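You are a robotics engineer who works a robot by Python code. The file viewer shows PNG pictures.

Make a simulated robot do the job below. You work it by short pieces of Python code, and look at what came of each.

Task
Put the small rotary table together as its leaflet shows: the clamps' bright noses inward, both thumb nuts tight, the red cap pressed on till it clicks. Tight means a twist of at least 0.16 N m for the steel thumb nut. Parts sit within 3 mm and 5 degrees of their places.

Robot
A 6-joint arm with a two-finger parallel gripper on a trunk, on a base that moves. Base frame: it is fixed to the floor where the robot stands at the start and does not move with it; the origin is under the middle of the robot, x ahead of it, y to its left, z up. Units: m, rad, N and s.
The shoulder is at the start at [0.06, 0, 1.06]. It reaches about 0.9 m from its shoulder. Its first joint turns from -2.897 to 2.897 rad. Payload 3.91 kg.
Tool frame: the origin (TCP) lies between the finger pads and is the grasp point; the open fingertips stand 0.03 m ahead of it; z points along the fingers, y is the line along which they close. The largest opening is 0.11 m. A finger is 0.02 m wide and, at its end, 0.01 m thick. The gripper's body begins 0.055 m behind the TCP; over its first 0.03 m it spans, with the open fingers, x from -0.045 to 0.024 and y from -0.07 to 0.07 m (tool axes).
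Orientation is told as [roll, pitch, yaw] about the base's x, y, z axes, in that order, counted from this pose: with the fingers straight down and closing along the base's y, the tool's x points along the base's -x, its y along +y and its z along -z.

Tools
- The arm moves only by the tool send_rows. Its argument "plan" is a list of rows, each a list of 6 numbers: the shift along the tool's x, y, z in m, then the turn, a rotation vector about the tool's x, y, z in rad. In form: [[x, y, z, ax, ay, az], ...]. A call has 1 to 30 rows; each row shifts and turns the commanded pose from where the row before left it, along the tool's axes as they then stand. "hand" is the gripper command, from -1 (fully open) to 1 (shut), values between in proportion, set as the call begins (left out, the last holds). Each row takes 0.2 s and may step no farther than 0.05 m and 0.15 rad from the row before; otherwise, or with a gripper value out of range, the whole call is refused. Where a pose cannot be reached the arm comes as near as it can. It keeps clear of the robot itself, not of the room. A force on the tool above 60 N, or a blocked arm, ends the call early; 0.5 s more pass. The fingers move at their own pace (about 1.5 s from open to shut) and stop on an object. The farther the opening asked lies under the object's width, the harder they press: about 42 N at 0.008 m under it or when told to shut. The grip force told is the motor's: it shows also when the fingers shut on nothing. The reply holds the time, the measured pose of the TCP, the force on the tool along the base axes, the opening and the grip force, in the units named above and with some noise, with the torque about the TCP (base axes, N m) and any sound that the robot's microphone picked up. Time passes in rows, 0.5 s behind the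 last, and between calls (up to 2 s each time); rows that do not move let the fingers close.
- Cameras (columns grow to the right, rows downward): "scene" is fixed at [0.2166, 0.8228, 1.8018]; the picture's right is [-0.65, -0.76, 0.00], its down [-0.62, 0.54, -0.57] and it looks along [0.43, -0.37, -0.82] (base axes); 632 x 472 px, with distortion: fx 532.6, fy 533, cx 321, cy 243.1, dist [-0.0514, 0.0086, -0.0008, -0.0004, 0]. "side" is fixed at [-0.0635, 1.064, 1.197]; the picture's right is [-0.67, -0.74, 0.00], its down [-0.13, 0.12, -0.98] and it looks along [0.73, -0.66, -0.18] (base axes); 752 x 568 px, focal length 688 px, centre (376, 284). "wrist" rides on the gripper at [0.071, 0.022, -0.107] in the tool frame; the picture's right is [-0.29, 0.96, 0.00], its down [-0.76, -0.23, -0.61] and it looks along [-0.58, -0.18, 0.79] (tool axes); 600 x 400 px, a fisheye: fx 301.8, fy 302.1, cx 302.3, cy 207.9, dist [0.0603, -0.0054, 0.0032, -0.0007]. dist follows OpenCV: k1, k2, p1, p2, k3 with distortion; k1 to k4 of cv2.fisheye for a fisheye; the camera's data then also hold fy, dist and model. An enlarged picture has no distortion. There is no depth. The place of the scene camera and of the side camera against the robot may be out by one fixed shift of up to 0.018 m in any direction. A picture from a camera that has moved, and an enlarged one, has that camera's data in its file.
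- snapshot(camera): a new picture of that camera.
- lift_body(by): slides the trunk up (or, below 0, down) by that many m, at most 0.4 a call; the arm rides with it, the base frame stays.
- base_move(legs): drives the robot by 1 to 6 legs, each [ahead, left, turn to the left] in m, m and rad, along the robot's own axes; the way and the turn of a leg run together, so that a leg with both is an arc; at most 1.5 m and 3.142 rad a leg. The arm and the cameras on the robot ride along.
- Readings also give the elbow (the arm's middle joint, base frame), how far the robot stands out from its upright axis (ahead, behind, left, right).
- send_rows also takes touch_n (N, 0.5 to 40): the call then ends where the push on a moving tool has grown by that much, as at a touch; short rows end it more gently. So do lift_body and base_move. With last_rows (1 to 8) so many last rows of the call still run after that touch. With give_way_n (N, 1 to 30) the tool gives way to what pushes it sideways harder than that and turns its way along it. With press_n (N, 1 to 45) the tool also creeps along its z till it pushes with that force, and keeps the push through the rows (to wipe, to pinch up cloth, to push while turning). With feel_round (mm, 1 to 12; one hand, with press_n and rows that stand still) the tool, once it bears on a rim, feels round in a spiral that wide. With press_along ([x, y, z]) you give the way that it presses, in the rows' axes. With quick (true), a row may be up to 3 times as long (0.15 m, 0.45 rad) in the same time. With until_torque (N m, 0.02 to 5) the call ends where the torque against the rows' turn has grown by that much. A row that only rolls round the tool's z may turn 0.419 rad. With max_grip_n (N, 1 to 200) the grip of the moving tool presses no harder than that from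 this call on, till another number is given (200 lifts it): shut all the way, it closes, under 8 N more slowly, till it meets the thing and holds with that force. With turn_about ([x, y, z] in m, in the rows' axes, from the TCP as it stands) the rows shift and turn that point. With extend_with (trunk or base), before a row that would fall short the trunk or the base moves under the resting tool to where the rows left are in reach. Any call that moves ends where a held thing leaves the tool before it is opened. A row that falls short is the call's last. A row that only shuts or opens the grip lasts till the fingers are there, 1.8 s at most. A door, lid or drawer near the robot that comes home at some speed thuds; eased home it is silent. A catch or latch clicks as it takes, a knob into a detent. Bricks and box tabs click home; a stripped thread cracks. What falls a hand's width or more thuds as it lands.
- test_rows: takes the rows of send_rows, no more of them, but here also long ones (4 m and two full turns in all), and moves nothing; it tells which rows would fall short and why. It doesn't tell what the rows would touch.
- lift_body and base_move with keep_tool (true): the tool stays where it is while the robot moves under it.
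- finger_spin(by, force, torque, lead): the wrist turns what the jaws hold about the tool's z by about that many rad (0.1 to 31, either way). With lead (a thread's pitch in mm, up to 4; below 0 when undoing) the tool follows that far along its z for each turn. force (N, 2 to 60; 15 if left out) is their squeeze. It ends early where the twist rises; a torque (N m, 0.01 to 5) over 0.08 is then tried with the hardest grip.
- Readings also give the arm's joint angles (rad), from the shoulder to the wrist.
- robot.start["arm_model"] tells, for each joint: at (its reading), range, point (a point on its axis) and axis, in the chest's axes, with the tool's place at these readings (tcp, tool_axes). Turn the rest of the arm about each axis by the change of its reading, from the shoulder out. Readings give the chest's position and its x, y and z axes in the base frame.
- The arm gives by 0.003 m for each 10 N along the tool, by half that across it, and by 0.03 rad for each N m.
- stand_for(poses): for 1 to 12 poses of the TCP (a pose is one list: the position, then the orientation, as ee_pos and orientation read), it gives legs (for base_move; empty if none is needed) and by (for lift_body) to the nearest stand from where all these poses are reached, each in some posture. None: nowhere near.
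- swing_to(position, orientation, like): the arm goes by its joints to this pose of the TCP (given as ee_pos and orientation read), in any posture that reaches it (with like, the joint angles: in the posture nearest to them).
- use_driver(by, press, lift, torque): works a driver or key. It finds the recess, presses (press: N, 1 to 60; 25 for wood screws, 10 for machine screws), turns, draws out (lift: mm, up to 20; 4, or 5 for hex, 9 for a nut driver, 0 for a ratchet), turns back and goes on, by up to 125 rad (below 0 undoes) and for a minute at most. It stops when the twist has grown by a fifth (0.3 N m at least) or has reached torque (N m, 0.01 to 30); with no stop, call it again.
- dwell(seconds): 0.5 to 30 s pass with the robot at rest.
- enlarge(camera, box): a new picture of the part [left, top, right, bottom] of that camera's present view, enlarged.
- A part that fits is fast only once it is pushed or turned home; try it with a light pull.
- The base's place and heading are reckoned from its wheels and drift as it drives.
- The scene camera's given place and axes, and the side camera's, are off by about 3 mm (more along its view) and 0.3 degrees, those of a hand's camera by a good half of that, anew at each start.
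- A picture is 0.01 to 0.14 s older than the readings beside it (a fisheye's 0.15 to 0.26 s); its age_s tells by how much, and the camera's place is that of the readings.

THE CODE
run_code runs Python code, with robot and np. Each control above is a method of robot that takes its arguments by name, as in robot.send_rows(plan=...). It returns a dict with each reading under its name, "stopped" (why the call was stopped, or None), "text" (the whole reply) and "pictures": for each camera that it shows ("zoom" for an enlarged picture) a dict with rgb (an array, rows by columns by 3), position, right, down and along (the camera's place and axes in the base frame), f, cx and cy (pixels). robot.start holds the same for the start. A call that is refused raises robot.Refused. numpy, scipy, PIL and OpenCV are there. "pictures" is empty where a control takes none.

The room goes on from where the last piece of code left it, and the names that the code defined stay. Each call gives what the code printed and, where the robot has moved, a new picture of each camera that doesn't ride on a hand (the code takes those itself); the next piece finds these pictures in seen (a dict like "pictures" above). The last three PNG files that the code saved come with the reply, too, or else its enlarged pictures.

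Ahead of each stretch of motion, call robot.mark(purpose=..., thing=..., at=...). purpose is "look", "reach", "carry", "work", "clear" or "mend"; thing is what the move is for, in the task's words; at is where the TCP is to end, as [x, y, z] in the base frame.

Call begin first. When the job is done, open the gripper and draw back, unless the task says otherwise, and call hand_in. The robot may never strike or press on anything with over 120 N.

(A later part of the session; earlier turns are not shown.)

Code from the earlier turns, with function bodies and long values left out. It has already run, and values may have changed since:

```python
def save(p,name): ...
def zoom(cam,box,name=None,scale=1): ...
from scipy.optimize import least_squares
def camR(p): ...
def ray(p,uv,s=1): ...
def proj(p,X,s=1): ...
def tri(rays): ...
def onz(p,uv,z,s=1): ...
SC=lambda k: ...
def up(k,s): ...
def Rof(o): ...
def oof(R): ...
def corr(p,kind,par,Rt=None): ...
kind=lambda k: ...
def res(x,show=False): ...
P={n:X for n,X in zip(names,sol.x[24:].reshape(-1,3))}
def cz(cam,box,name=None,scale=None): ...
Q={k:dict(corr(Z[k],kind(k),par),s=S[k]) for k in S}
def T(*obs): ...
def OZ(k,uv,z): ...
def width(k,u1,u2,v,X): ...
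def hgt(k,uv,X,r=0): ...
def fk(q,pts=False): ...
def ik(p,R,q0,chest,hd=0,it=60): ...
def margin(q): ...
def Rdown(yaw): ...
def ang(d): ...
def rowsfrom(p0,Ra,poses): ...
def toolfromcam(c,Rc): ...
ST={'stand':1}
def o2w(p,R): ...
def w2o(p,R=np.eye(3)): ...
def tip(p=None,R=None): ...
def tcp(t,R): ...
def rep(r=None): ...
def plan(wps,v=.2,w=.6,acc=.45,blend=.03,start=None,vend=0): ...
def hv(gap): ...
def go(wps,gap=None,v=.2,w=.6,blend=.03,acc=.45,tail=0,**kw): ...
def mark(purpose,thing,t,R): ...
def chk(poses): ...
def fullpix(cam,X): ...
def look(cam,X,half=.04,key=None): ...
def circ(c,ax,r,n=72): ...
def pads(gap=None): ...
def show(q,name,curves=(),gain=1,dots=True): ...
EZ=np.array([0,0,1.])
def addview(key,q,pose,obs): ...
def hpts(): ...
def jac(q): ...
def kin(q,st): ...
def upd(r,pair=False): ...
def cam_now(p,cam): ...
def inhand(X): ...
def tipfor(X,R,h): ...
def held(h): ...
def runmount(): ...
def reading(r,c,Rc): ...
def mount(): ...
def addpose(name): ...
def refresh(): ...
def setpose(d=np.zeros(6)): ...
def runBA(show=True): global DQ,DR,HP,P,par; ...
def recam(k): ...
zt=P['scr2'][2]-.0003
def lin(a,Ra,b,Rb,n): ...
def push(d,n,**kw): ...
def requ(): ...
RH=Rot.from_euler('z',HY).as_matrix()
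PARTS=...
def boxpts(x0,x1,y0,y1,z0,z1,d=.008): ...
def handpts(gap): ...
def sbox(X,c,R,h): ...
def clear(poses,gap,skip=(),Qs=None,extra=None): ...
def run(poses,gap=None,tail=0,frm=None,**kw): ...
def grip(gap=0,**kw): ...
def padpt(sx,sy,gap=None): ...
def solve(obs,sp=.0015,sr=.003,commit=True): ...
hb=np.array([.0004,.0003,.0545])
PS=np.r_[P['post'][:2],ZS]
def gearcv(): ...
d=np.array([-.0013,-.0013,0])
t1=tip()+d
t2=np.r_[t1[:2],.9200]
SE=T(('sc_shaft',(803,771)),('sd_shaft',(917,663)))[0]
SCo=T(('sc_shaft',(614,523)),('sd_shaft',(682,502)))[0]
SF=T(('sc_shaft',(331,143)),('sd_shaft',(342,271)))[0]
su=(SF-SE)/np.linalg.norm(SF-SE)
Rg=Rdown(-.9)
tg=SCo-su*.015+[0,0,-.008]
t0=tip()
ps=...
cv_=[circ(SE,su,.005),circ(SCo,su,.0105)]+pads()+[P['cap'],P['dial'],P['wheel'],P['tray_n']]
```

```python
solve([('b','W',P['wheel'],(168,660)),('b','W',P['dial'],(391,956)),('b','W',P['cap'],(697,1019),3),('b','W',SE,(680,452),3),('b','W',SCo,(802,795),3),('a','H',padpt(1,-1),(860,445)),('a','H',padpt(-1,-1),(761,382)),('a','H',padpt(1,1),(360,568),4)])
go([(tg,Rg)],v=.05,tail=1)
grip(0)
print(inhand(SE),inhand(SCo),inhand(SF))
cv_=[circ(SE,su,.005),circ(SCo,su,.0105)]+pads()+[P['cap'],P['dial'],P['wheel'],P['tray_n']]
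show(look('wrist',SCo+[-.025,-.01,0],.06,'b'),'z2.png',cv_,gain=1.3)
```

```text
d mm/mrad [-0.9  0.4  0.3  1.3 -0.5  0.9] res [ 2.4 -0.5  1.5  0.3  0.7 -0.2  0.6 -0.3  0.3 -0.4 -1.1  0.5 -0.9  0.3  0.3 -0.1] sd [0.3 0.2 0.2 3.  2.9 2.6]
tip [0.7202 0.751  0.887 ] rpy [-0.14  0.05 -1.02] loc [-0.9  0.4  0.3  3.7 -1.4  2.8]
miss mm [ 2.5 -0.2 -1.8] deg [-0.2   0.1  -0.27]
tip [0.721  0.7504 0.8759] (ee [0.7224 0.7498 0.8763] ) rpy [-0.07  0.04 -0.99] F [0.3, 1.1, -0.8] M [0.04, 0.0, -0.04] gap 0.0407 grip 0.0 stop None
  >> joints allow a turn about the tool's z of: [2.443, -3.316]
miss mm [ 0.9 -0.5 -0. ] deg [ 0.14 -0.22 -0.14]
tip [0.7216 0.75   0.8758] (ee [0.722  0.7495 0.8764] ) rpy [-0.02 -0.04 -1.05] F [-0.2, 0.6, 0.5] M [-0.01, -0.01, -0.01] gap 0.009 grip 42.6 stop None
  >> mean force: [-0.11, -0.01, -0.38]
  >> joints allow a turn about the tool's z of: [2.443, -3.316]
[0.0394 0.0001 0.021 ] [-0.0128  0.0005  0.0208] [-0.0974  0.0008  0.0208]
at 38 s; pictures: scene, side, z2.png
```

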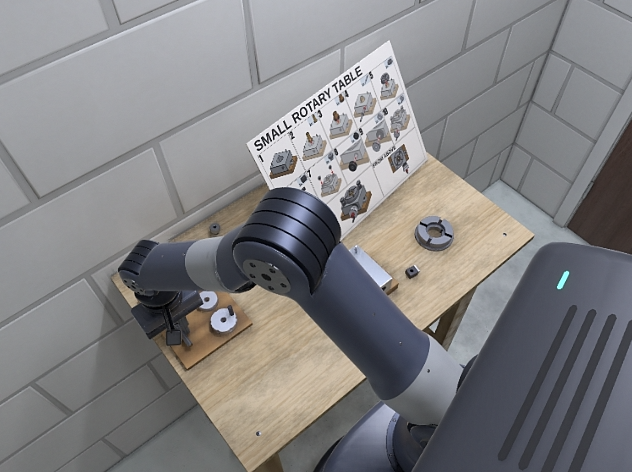

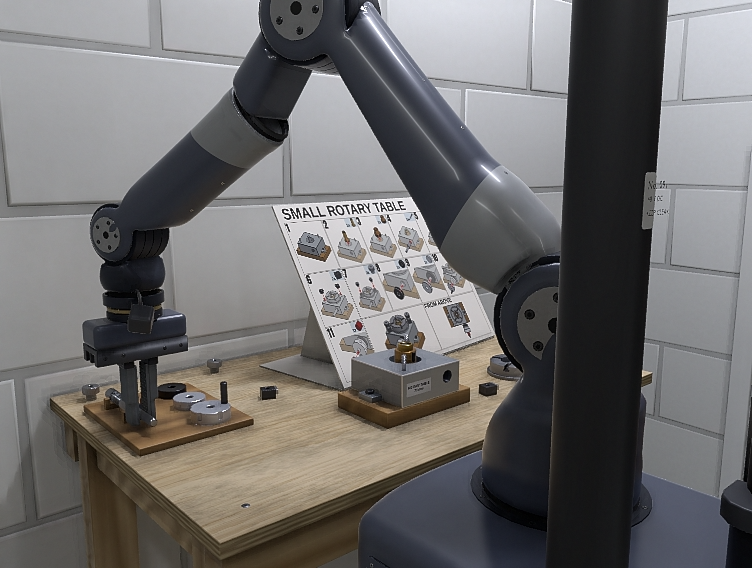

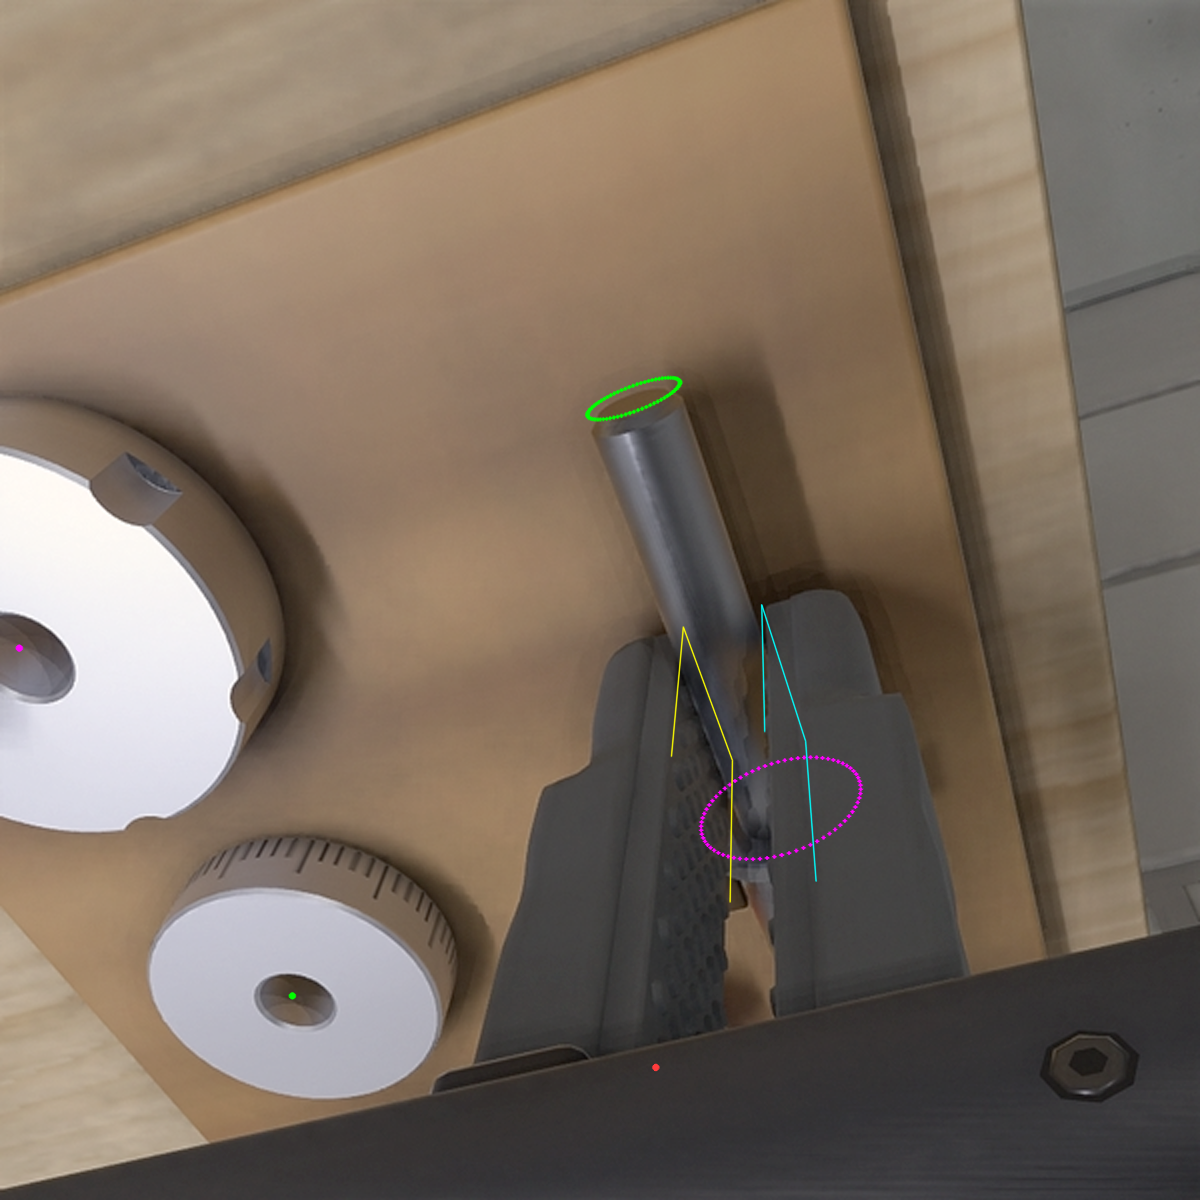

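```python
hs=np.array([-.098,0,.0208]);hc=np.array([-.0135,0,.0208]);he=np.array([.0388,0,.0208])
UX=RH[:,0];UY=RH[:,1]
Rg=Rdown(-1.06);t0=tip();t1=tipfor(P['bore']-UX*.007,Rg,hs)
ps=plan([(t0+[0,0,.06],Rg),([.56,.52,.975],Rg),(t1+[-.004,.006,.065],Rg),(t1+[-.002,0,.02],Rg),(t1,Rg)],blend=.025,acc=.3)
sp=np.vstack([circ(hs*u+hc*(1-u),[1,0,0],.0085,8) for u in np.linspace(0,1,10)])
clear(ps,.009,extra=sp)
print(robot.test_rows(plan=rowsfrom(ST['p'],ST['R'],ps))['text'])
```

```text
rows 18 ik err 0.0 margin 0.31 max dq 0.16 q end [ 0.69  0.17  0.    2.34 -0.    0.62 -0.67]
{'housing': (np.float64(8.3), 17), 'tray': (np.float64(12.9), 0), 'cap': (np.float64(13.8), 0), 'bench': (np.float64(21.8), 0), 'post': (np.float64(23.7), 12), 'stud_n': (np.float64(25.6), 11), 'hub': (np.float64(27.9), 12), 'handle': (np.float64(36.3), 4)}
every row is in reach
at 38 s; pictures: scene, side
```

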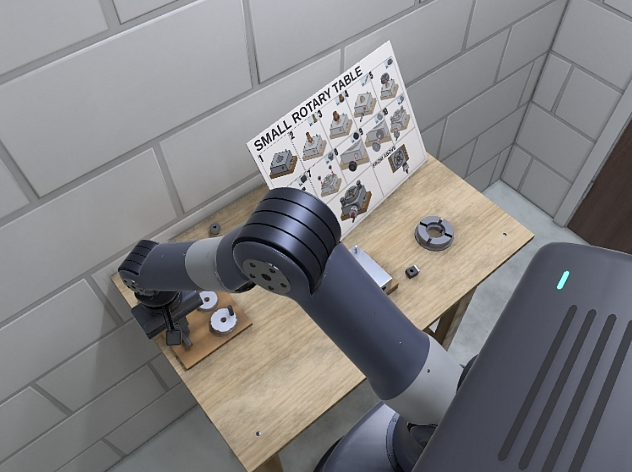

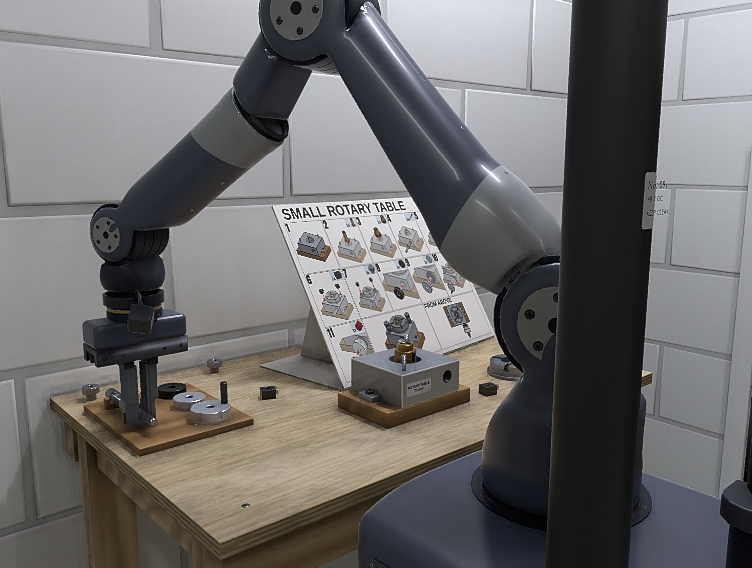

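```python
t1=tipfor(P['bore']-UX*.005,Rg,hs);ta=t1-UX*.008
ps=plan([(t0+[0,0,.06],Rg),([.56,.52,.975],Rg),(ta+[-.002,.006,.065],Rg),(ta+[-.002,0,.015],Rg),(ta,Rg)],blend=.025,acc=.3)+lin(ta,Rg,t1,Rg,3)
mark('carry','worm shaft',tipfor(P['bore']-UX*.003,Rg,hc),Rg)
ST['loc']=np.zeros(6)
run(ps,tail=1);print(held(hs)-P['bore'])
def shcv(): 
    ax=ST['R'][:,0];return [circ(held(hs),ax,.0083),circ(P['bore'],UX,.0089),circ(held(hc),ax,.0105)]+pads()+[circ(held(he),ax,.005),P['h_near'],P['h_right']]
show(look('side',P['bore']+[-.035,0,0],.045,'a'),'z1.png',shcv(),gain=1.3)
show(look('scene',P['bore']+[-.035,0,0],.055,'c'),'z2.png',shcv(),gain=1.3)
show(look('wrist',P['bore']+[-.08,0,0],.11,'b'),'z3.png',shcv(),gain=1.3)
```

```text
miss mm [-1.   0.9 -1.7] deg [ 0.2  -0.18 -0.15]
tip [0.4219 0.411  0.8969] (ee [0.4236 0.4112 0.8964] ) rpy [ 0.07 -0.06 -1.11] F [0.0, -0.5, -1.9] M [0.05, 0.07, 0.0] gap 0.0091 grip 42.3 stop None
  >> joints allow a turn about the tool's z of: [3.665, -2.269]
[-0.006   0.0009 -0.0016]
at 43 s; pictures: scene, side, z1.png, z2.png, z3.png
```

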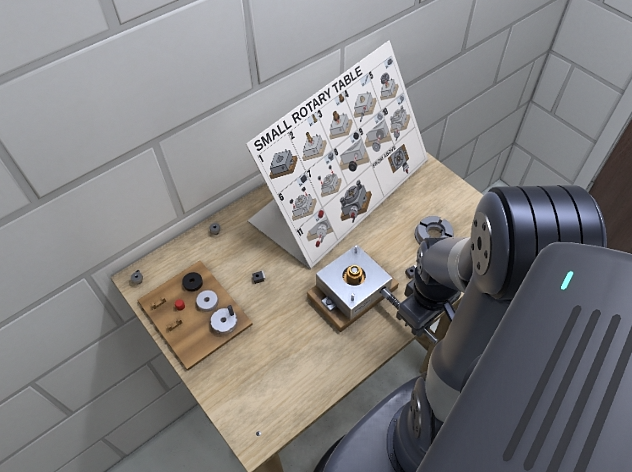

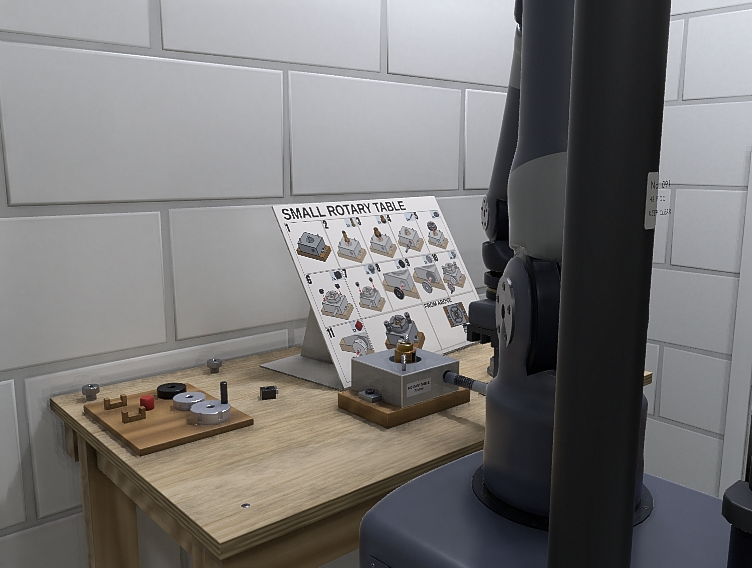

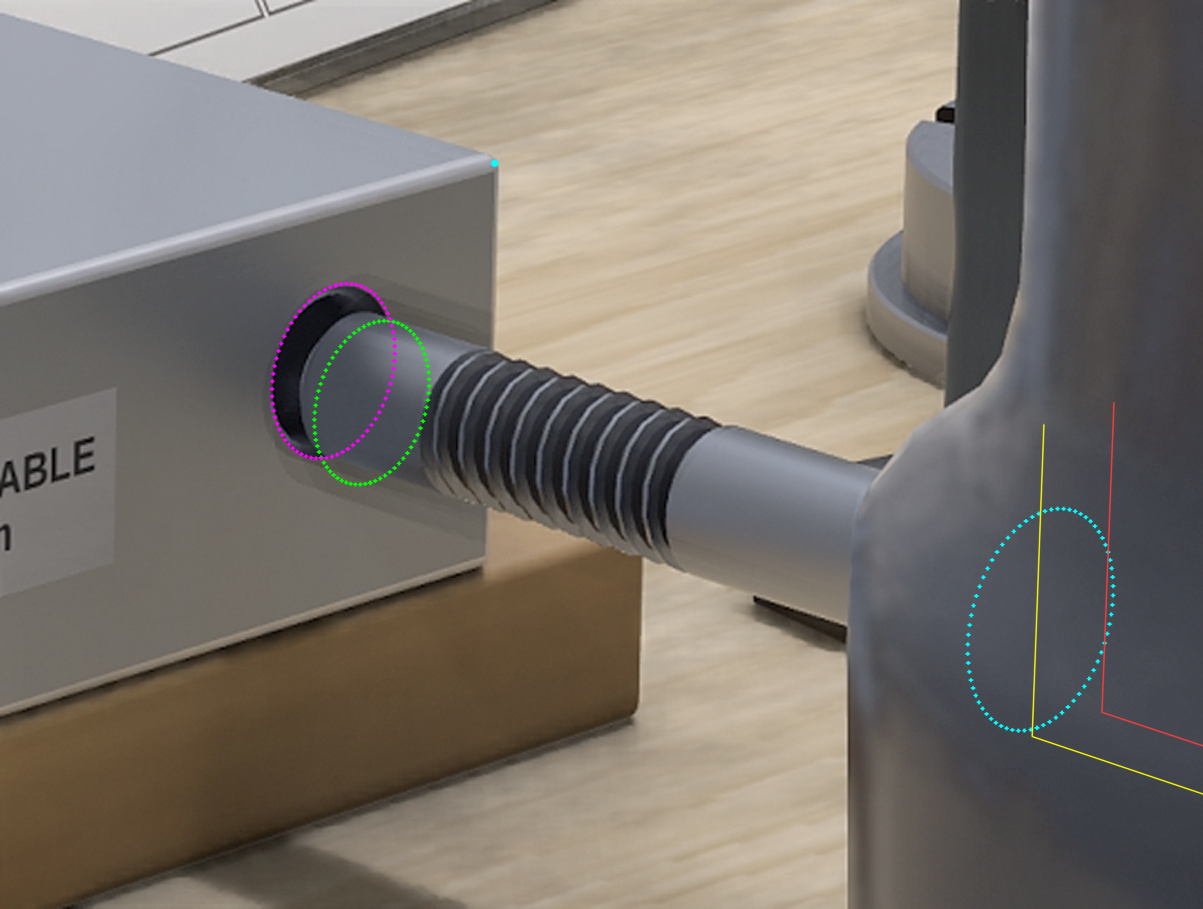

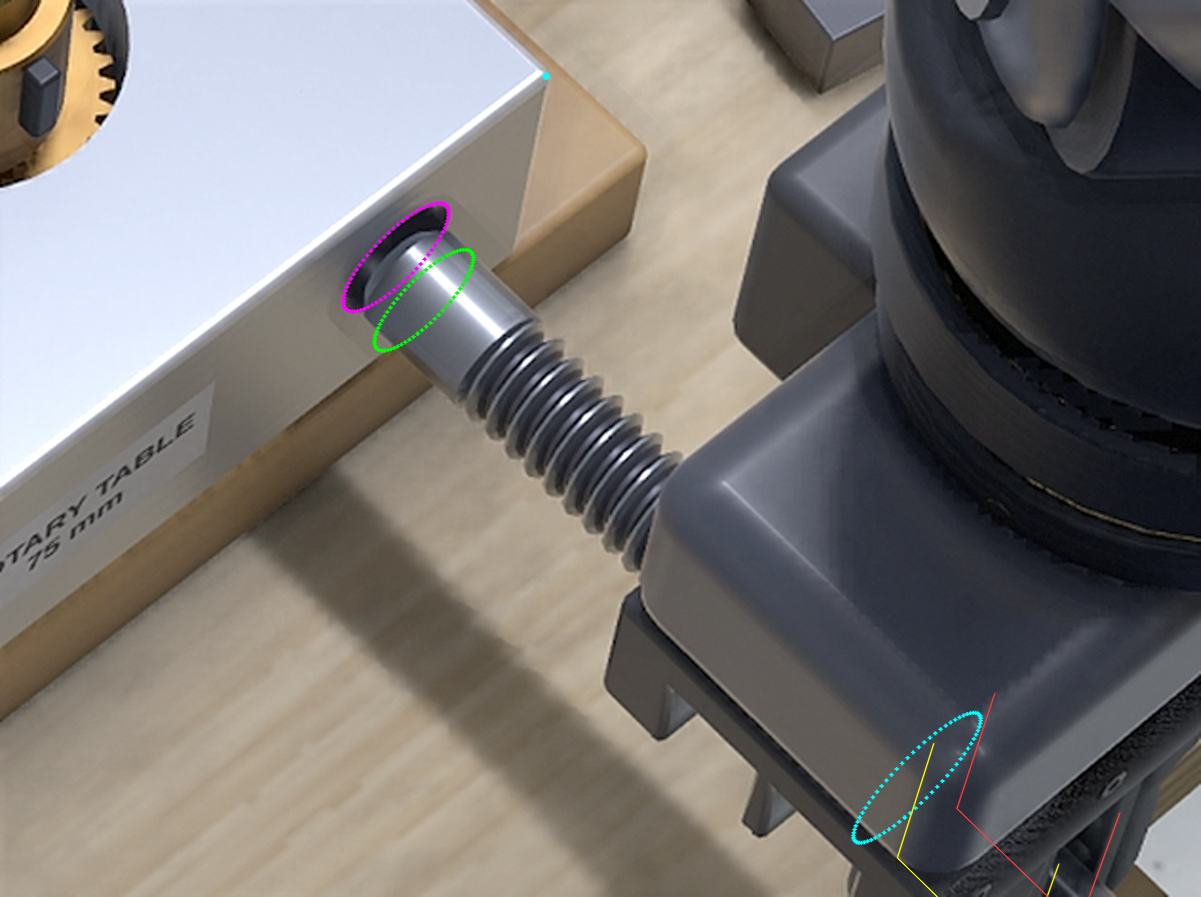

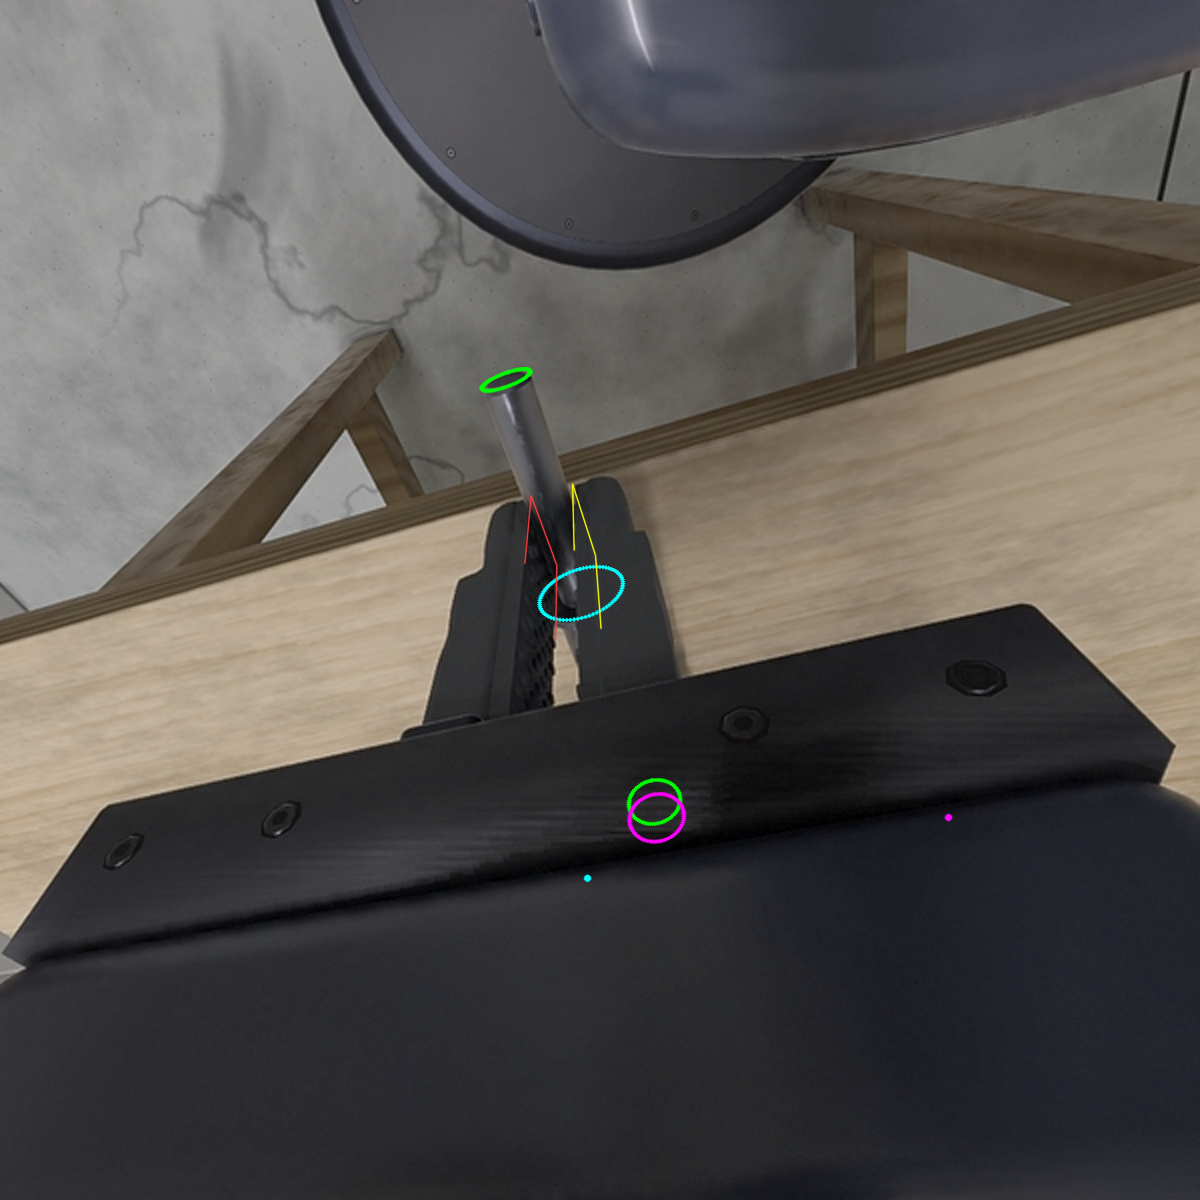

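```python
from scipy.ndimage import map_coordinates,gaussian_filter
def sil(q,a,b,r,side,n=14):
    a=np.array(a);b=np.array(b);u=(b-a)/np.linalg.norm(b-a);w=q['position']-a;w-=u*(w@u);D=np.linalg.norm(w);w/=D;t=np.cross(u,w)
    off=r*(w*r/D+side*t*np.sqrt(1-(r/D)**2));return a+off+np.linspace(0,1,n)[:,None]*(b-a)
def edgefit(model,x0,sx,iters=(10,6,4,3),name=None,thr=3):
    """model(x) -> list of (view, Nx3 points along a curve); search radius in scaled px"""
    x=np.array(x0,float);sx=np.array(sx,float);IM={}
    for rad in iters:
        tg_=[]
        for k,X in model(x):
            q=Q[k]
            if k not in IM: IM[k]=gaussian_filter(q['rgb'].astype(float),(.7,.7,0))
            uv=proj(q,X,q['s']);t=np.gradient(uv,axis=0);t/=np.linalg.norm(t,axis=1)[:,None]+1e-9;nn=np.c_[-t[:,1],t[:,0]];ds=np.arange(-rad-1,rad+1.01,.25)
            pr=0
            for tt in(-3,0,3):
                G=(uv[:,None]+nn[:,None]*ds[None,:,None]+t[:,None]*tt+.5)/q['s']-.5
                pr=pr+np.stack([map_coordinates(IM[k][...,c],[G[...,1],G[...,0]],order=3,mode='nearest',prefilter=False) for c in range(3)],-1)/3
            g=np.linalg.norm(pr[:,4:]-pr[:,:-4],axis=2);dd=ds[2:-2];i=(g*np.exp(-.5*(dd/(1.5*rad))**2)).argmax(1);gm=g[np.arange(len(i)),i]
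            ok=(gm>thr)&(i>0)&(i<len(dd)-1)&(uv>2).all(1)&(uv[:,0]<q['rgb'].shape[1]*q['s']-2)&(uv[:,1]<q['rgb'].shape[0]*q['s']-2)
            tg_.append((uv+nn*dd[i][:,None],nn,ok))
        def f(x): return np.r_[np.concatenate([(((proj(Q[k],X,Q[k]['s'])-e)*nn).sum(1))[ok] for (k,X),(e,nn,ok) in zip(model(x),tg_)]),(x-x0)/sx]
        s=least_squares(f,x,x_scale=sx,loss='cauchy',f_scale=1.);x=s.x
    r=f(x)[:-len(x)];print('n',len(r),'med',np.median(np.abs(r)).round(2),'in',(np.abs(r)<1.5).mean().round(2),'x',(x*1e3).round(2))
    return x
def showm(model,x,views,extra=(),gain=1.3):
    for i,k in enumerate(views): show(Q[k],'z%d.png'%(i+1),[np.repeat(X,3,0) if len(X)<=20 else X for kk,X in model(x) if kk==k]+list(extra),gain=gain)
def shaftmodel(x):
    y,z,ky,kz,r,x0=x;pt=lambda s:P['bore']+UX*s+UY*(y+ky*s)+EZ*(z+kz*s);o=[]
    for k in 'ac':
        for sd_ in(1,-1): o.append((k,sil(Q[k],pt(x0-.003),pt(x0-.014),r,sd_)))
    for sd_ in(1,-1): o.append(('a',sil(Q['a'],pt(x0-.051),pt(x0-.066),r,sd_,20)))
    return o
x=edgefit(shaftmodel,[0.001,-.0015,0,0,.0083,-.004],[.003,.003,.02,.02,.001,.0001],iters=(12,8,4,3))
showm(shaftmodel,x,'ac',[circ(P['bore']+UX*-.004+UY*x[0]+EZ*x[1],UX,x[4])])
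```

```text
n 63 med 0.28 in 0.76 x [ 1.25 -1.54 11.98  2.85  8.6  -4.  ]
at 43 s; pictures: z1.png, z2.png
```

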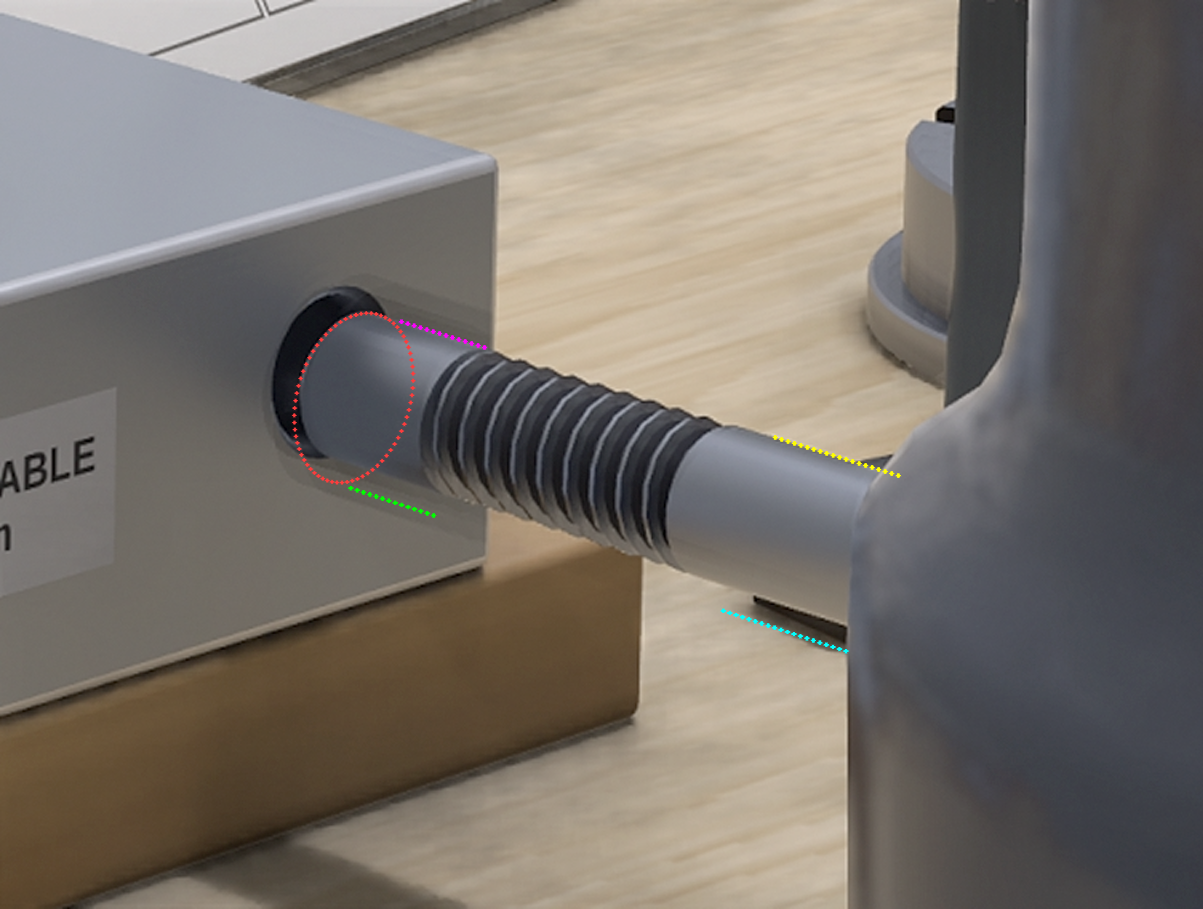

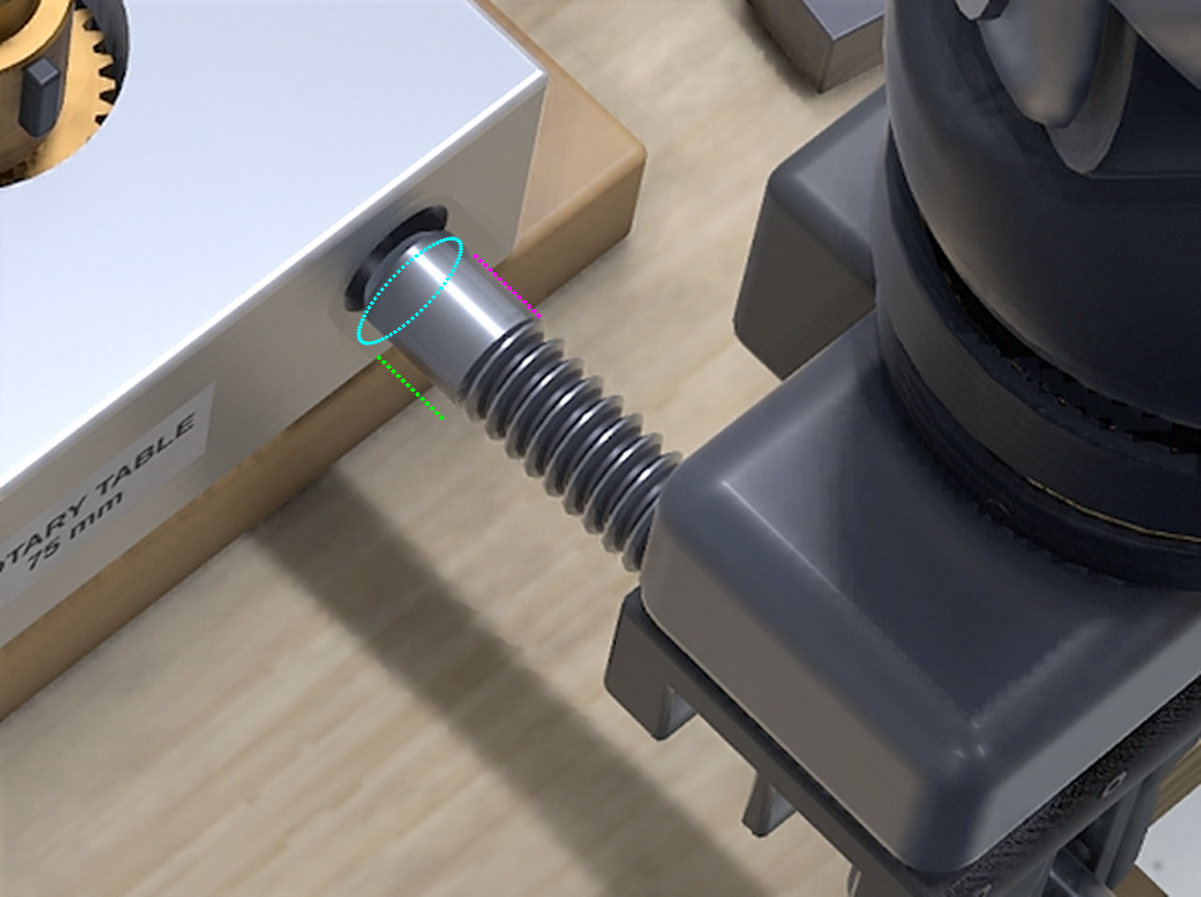

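```python
def shaftmodel(x):
    y,z,ky,kz,r,x0=x;pt=lambda s:P['bore']+UX*s+UY*(y+ky*s)+EZ*(z+kz*s);o=[]
    for k in 'ac':
        for sd_ in(1,-1): o.append((k,sil(Q[k],pt(x0-.002),pt(x0-.013),r,sd_)))
    for sd_ in(1,-1): o.append(('a',sil(Q['a'],pt(x0-.048),pt(x0-.063),r,sd_,20)))
    return o
x=edgefit(shaftmodel,[0.0003,-.0003,0,0,.0074,-.003],[.003,.003,.02,.02,.001,.0001],iters=(7,5,3,3))
def boremodel(x):
    c=circ(P['bore']+UY*x[0]+EZ*x[1],UX,x[2]);d=c-P['bore'];a=np.degrees(np.arctan2(d[:,2],d@UY));i=np.argsort(a);c=c[i];a=a[i]
    return [('a',c[(a>-55)&(a<125)]),('c',c[(a>-15)&(a<165)])]
xb=edgefit(boremodel,[0,0,.0086],[.001,.001,.001],iters=(5,3,3))
showm(lambda _:shaftmodel(x)+boremodel(xb),0,'ac')
```

```text
n 91 med 0.24 in 0.95 x [ 0.36 -0.63  9.52  2.74  7.44 -3.  ]
Traceback (most recent call last):
  File "code54", line 12, in <module>
    xb=edgefit(boremodel,[0,0,.0086],[.001,.001,.001],iters=(5,3,3))
  File "code53", line 23, in edgefit
    s=least_squares(f,x,x_scale=sx,loss='cauchy',f_scale=1.);x=s.x
  File "code53", line 22, in f
    def f(x): return np.r_[np.concatenate([(((proj(Q[k],X,Q[k]['s'])-e)*nn).sum(1))[ok] for (k,X),(e,nn,ok) in zip(model(x),tg_)]),(x-x0)/sx]
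                                              ~~~~~~~~~~~~~~~~~~~~~~^~
ValueError: operands could not be broadcast together with shapes (38,2) (37,2)
at 43 s; pictures: none, as the robot has not moved
```

```python
def arc(c,u,v,r,a0,a1,n=30):
    t=np.radians(np.linspace(a0,a1,n))[:,None];return np.array(c)+r*(np.cos(t)*u+np.sin(t)*v)
def boremodel(x):
    c=P['bore']+UY*x[0]+EZ*x[1]+UX*x[3]
    return [('a',arc(c,UY,EZ,x[2],-55,125)),('c',arc(c,UY,EZ,x[2],-15,165)),('sd_house',arc(c,UY,EZ,x[2],0,350)),('sc_house',arc(c,UY,EZ,x[2],0,350))]
xb=edgefit(boremodel,[0,0,.0086,0],[.001,.001,.001,.001],iters=(5,3,3))
showm(lambda _:shaftmodel(x)+boremodel(xb),0,'ac')
```

```text
n 117 med 0.25 in 0.96 x [ 0.18 -0.03  8.74 -0.08]
at 43 s; pictures: z1.png, z2.png
```

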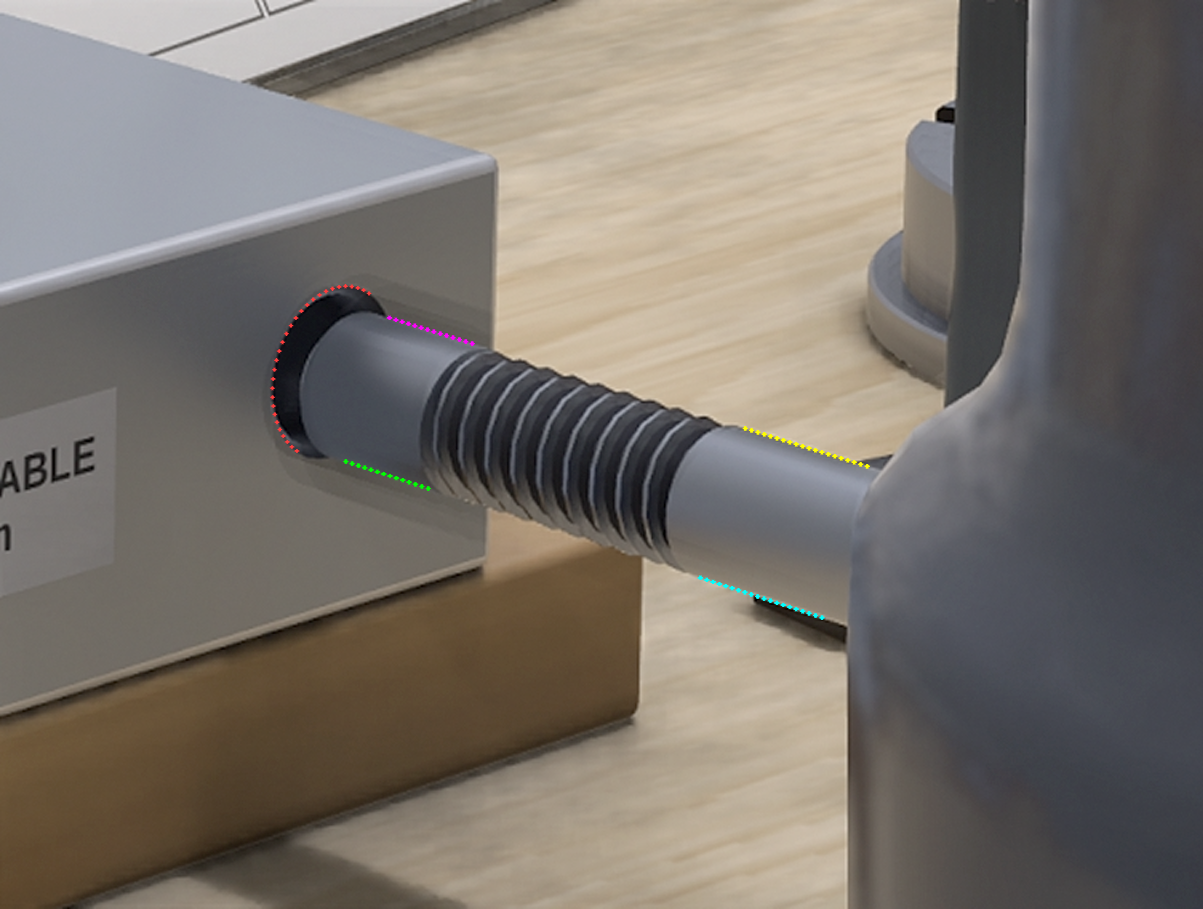

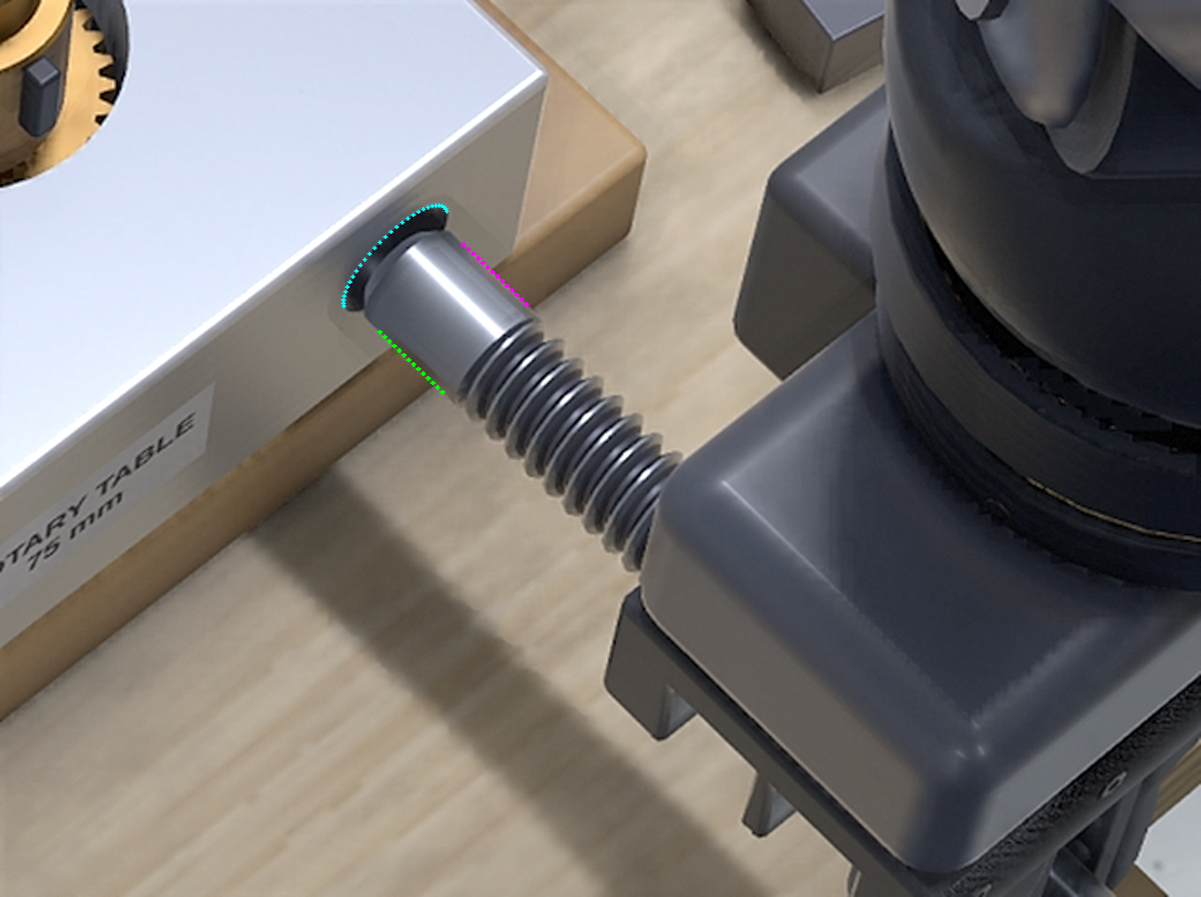

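```python
P['bore']=P['bore']+UY*xb[0]+EZ*xb[1]
# take the measured tip as the truth for the hand's place
dd=(P['bore']-UX*.003+UY*.00018-EZ*.0006)-held(hs);ST['p']=ST['p']+dd;ST['loc']=np.r_[dd,0,0,0]
t0=tip();ta=t0+UX*.002+EZ*.0005-UY*.0003;tb=ta+UX*.078-UY*.0002;tc=tb+UX*.009
ps=lin(t0,ST['R'],ta,Rg,1)+lin(ta,Rg,tb,Rg,16)+lin(tb,Rg,tc,Rg,5)
run(ps,touch_n=10);print((held(hc)-P['bore'])@RH)
```

```text
miss mm [-1.5  0.1  0.6] deg [0.27 0.07 0.04]
tip [0.5124 0.4085 0.899 ] (ee [0.5121 0.4086 0.899 ] ) rpy [ 0.09  0.03 -1.05] F [-5.7, -0.2, -1.5] M [0.04, 0.12, -0.02] gap 0.0091 grip 41.6 stop None
  >> joints allow a turn about the tool's z of: [3.491, -2.443]
[-0.     -0.0001  0.0004]
at 48 s; pictures: scene, side
```

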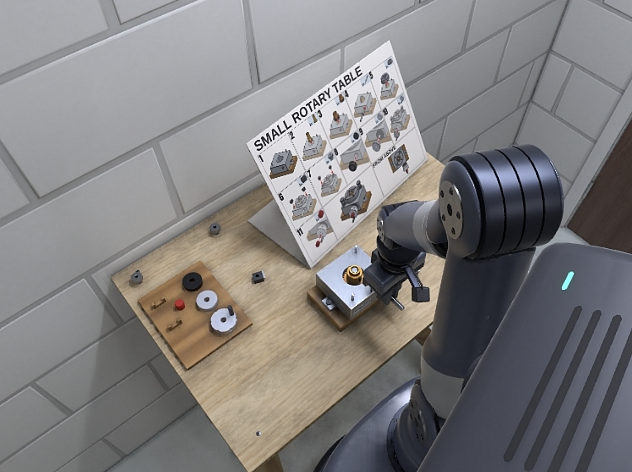

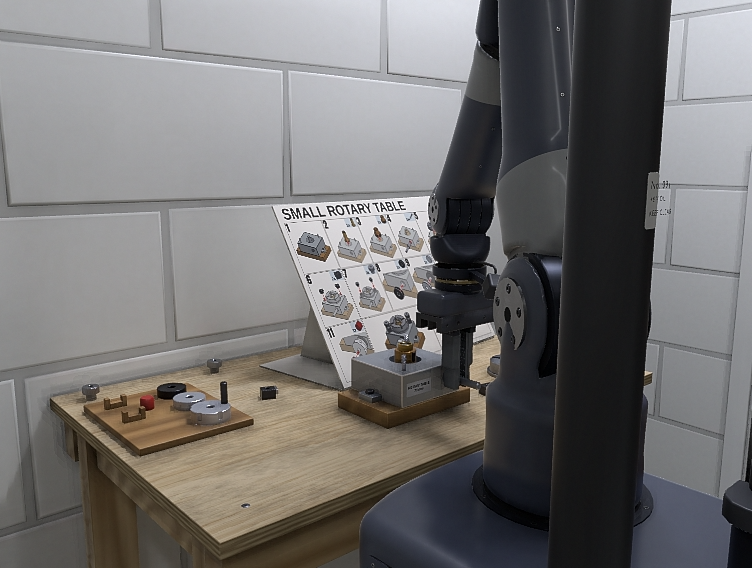

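```python
cv_=[circ(P['bore'],UX,.0105),circ(P['bore']-UX*.003,UX,.0105),circ(P['bore']-UX*.0552,UX,.005)]+pads()+[P['h_near'],P['h_right']]
show(look('side',P['bore']+[-.02,0,0],.035,'a'),'z1.png',cv_,gain=1.3)
show(look('wrist',P['bore']+[-.02,0,0],.06,'b'),'z2.png',cv_,gain=1.3)
```

```text
at 48 s; pictures: z1.png, z2.png
```

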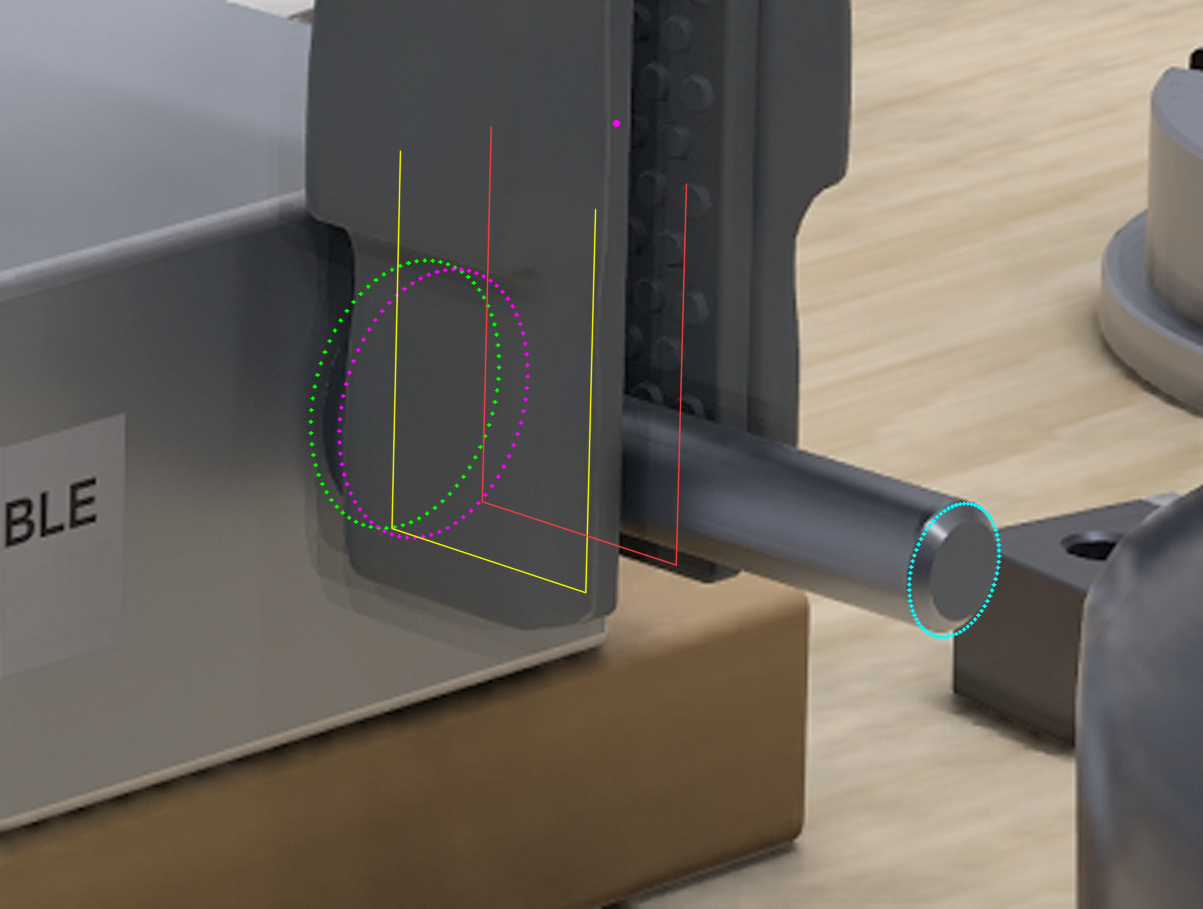

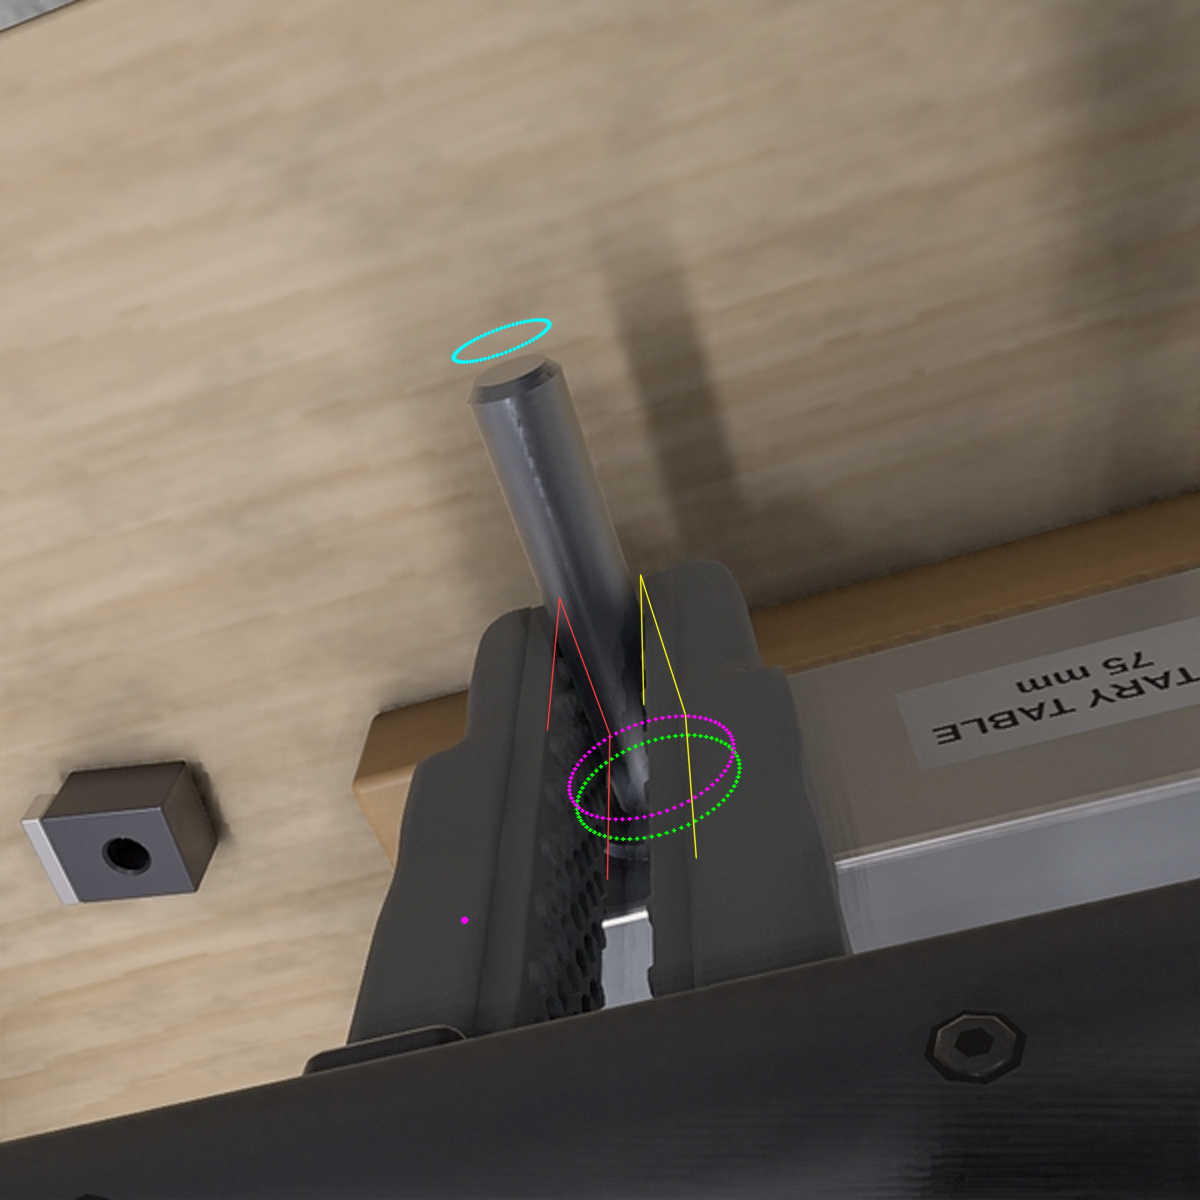

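```python
ST['loc']=np.zeros(6);setpose()
PARTS['shaft']=(P['bore']-UX*.045+EZ*.005,.008)
pts=np.array([OZ('sc_tab',uv,P['table'][2]) for uv in [(659,128),(692,143),(782,322),(768,348),(547,406),(516,394),(433,200),(444,176)]])
print(P['table'],pts.mean(0),P['table'][2]-zt)
def tabmodel(x,c0=None,ks=('sc_tab','sd_tab')):
    c=(P['table'] if c0 is None else c0)+x[:3];ex,ey=np.eye(3)[:2];o=[]
    for k in ks:
        a=ang(Q[k]['position']-c)
        o+=[(k,sil(Q[k],c-[0,0,.002],c-[0,0,.014],x[3],s,8)) for s in(1,-1)]+[(k,arc(c-[0,0,.0006],ex,ey,x[3],a+100,a+260,40))]
        o+=[(k,arc(c-[0,0,x[5]],ex,ey,x[4],a+s*88,a+s*110,10)) for s in(1,-1)]
    return o
xt=edgefit(tabmodel,[0,0,0,.0375,.0415,.0162],[.002,.002,.001,.0005,.0005,.0005],iters=(6,4,3))
P['table']=P['table']+xt[:3];PARTS['table']=(P['table'],.0415)
t0=tip();mark('clear','worm shaft',t0+[0,0,.045],ST['R'])
grip(.035)
Rg=Rdown(-25.5);tg=np.r_[P['table'][:2],zt+.009];t0=tip()
ps=plan([(t0+[-.004,0,.05],Rdown(-2)),([.535,.30,.955],Rdown(-14)),(tg+[0,0,.06],Rg),(tg+[0,0,.009],Rg)],blend=.025,acc=.3)
clear(ps,.097,skip=('shaft',))
```

```text
[0.5658 0.2064 0.8818] [0.5654 0.2064 0.8818] 0.021955334066024346
n 143 med 0.38 in 0.89 x [ 0.34 -0.03  0.36 37.83 41.86 16.8 ]
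miss mm [-0.1  0.4  0. ] deg [-0.12 -0.07  0.  ]
tip [0.5093 0.4093 0.898 ] (ee [0.5094 0.4095 0.8975] ) rpy [ 0.22  0.05 -1.02] F [0.7, 0.5, 0.3] M [0.02, -0.04, 0.01] gap 0.0352 grip 0.1 stop None
  >> mean force: [-0.17, -0.26, 0.17]
  >> joints allow a turn about the tool's z of: [3.491, -2.443]
rows 12 ik err 0.0 margin 0.53 max dq 0.1 q end [ 0.83  0.72  0.    1.57 -0.    0.86 -0.39]
{'table': (np.float64(7.0), 11), 'housing': (np.float64(7.1), 0), 'stud_n': (np.float64(16.1), 0), 'bench': (np.float64(18.0), 11), 'hub': (np.float64(31.3), 3), 'clampB': (np.float64(35.6), 0), 'post': (np.float64(37.9), 3)}
at 49 s; pictures: scene, side
```

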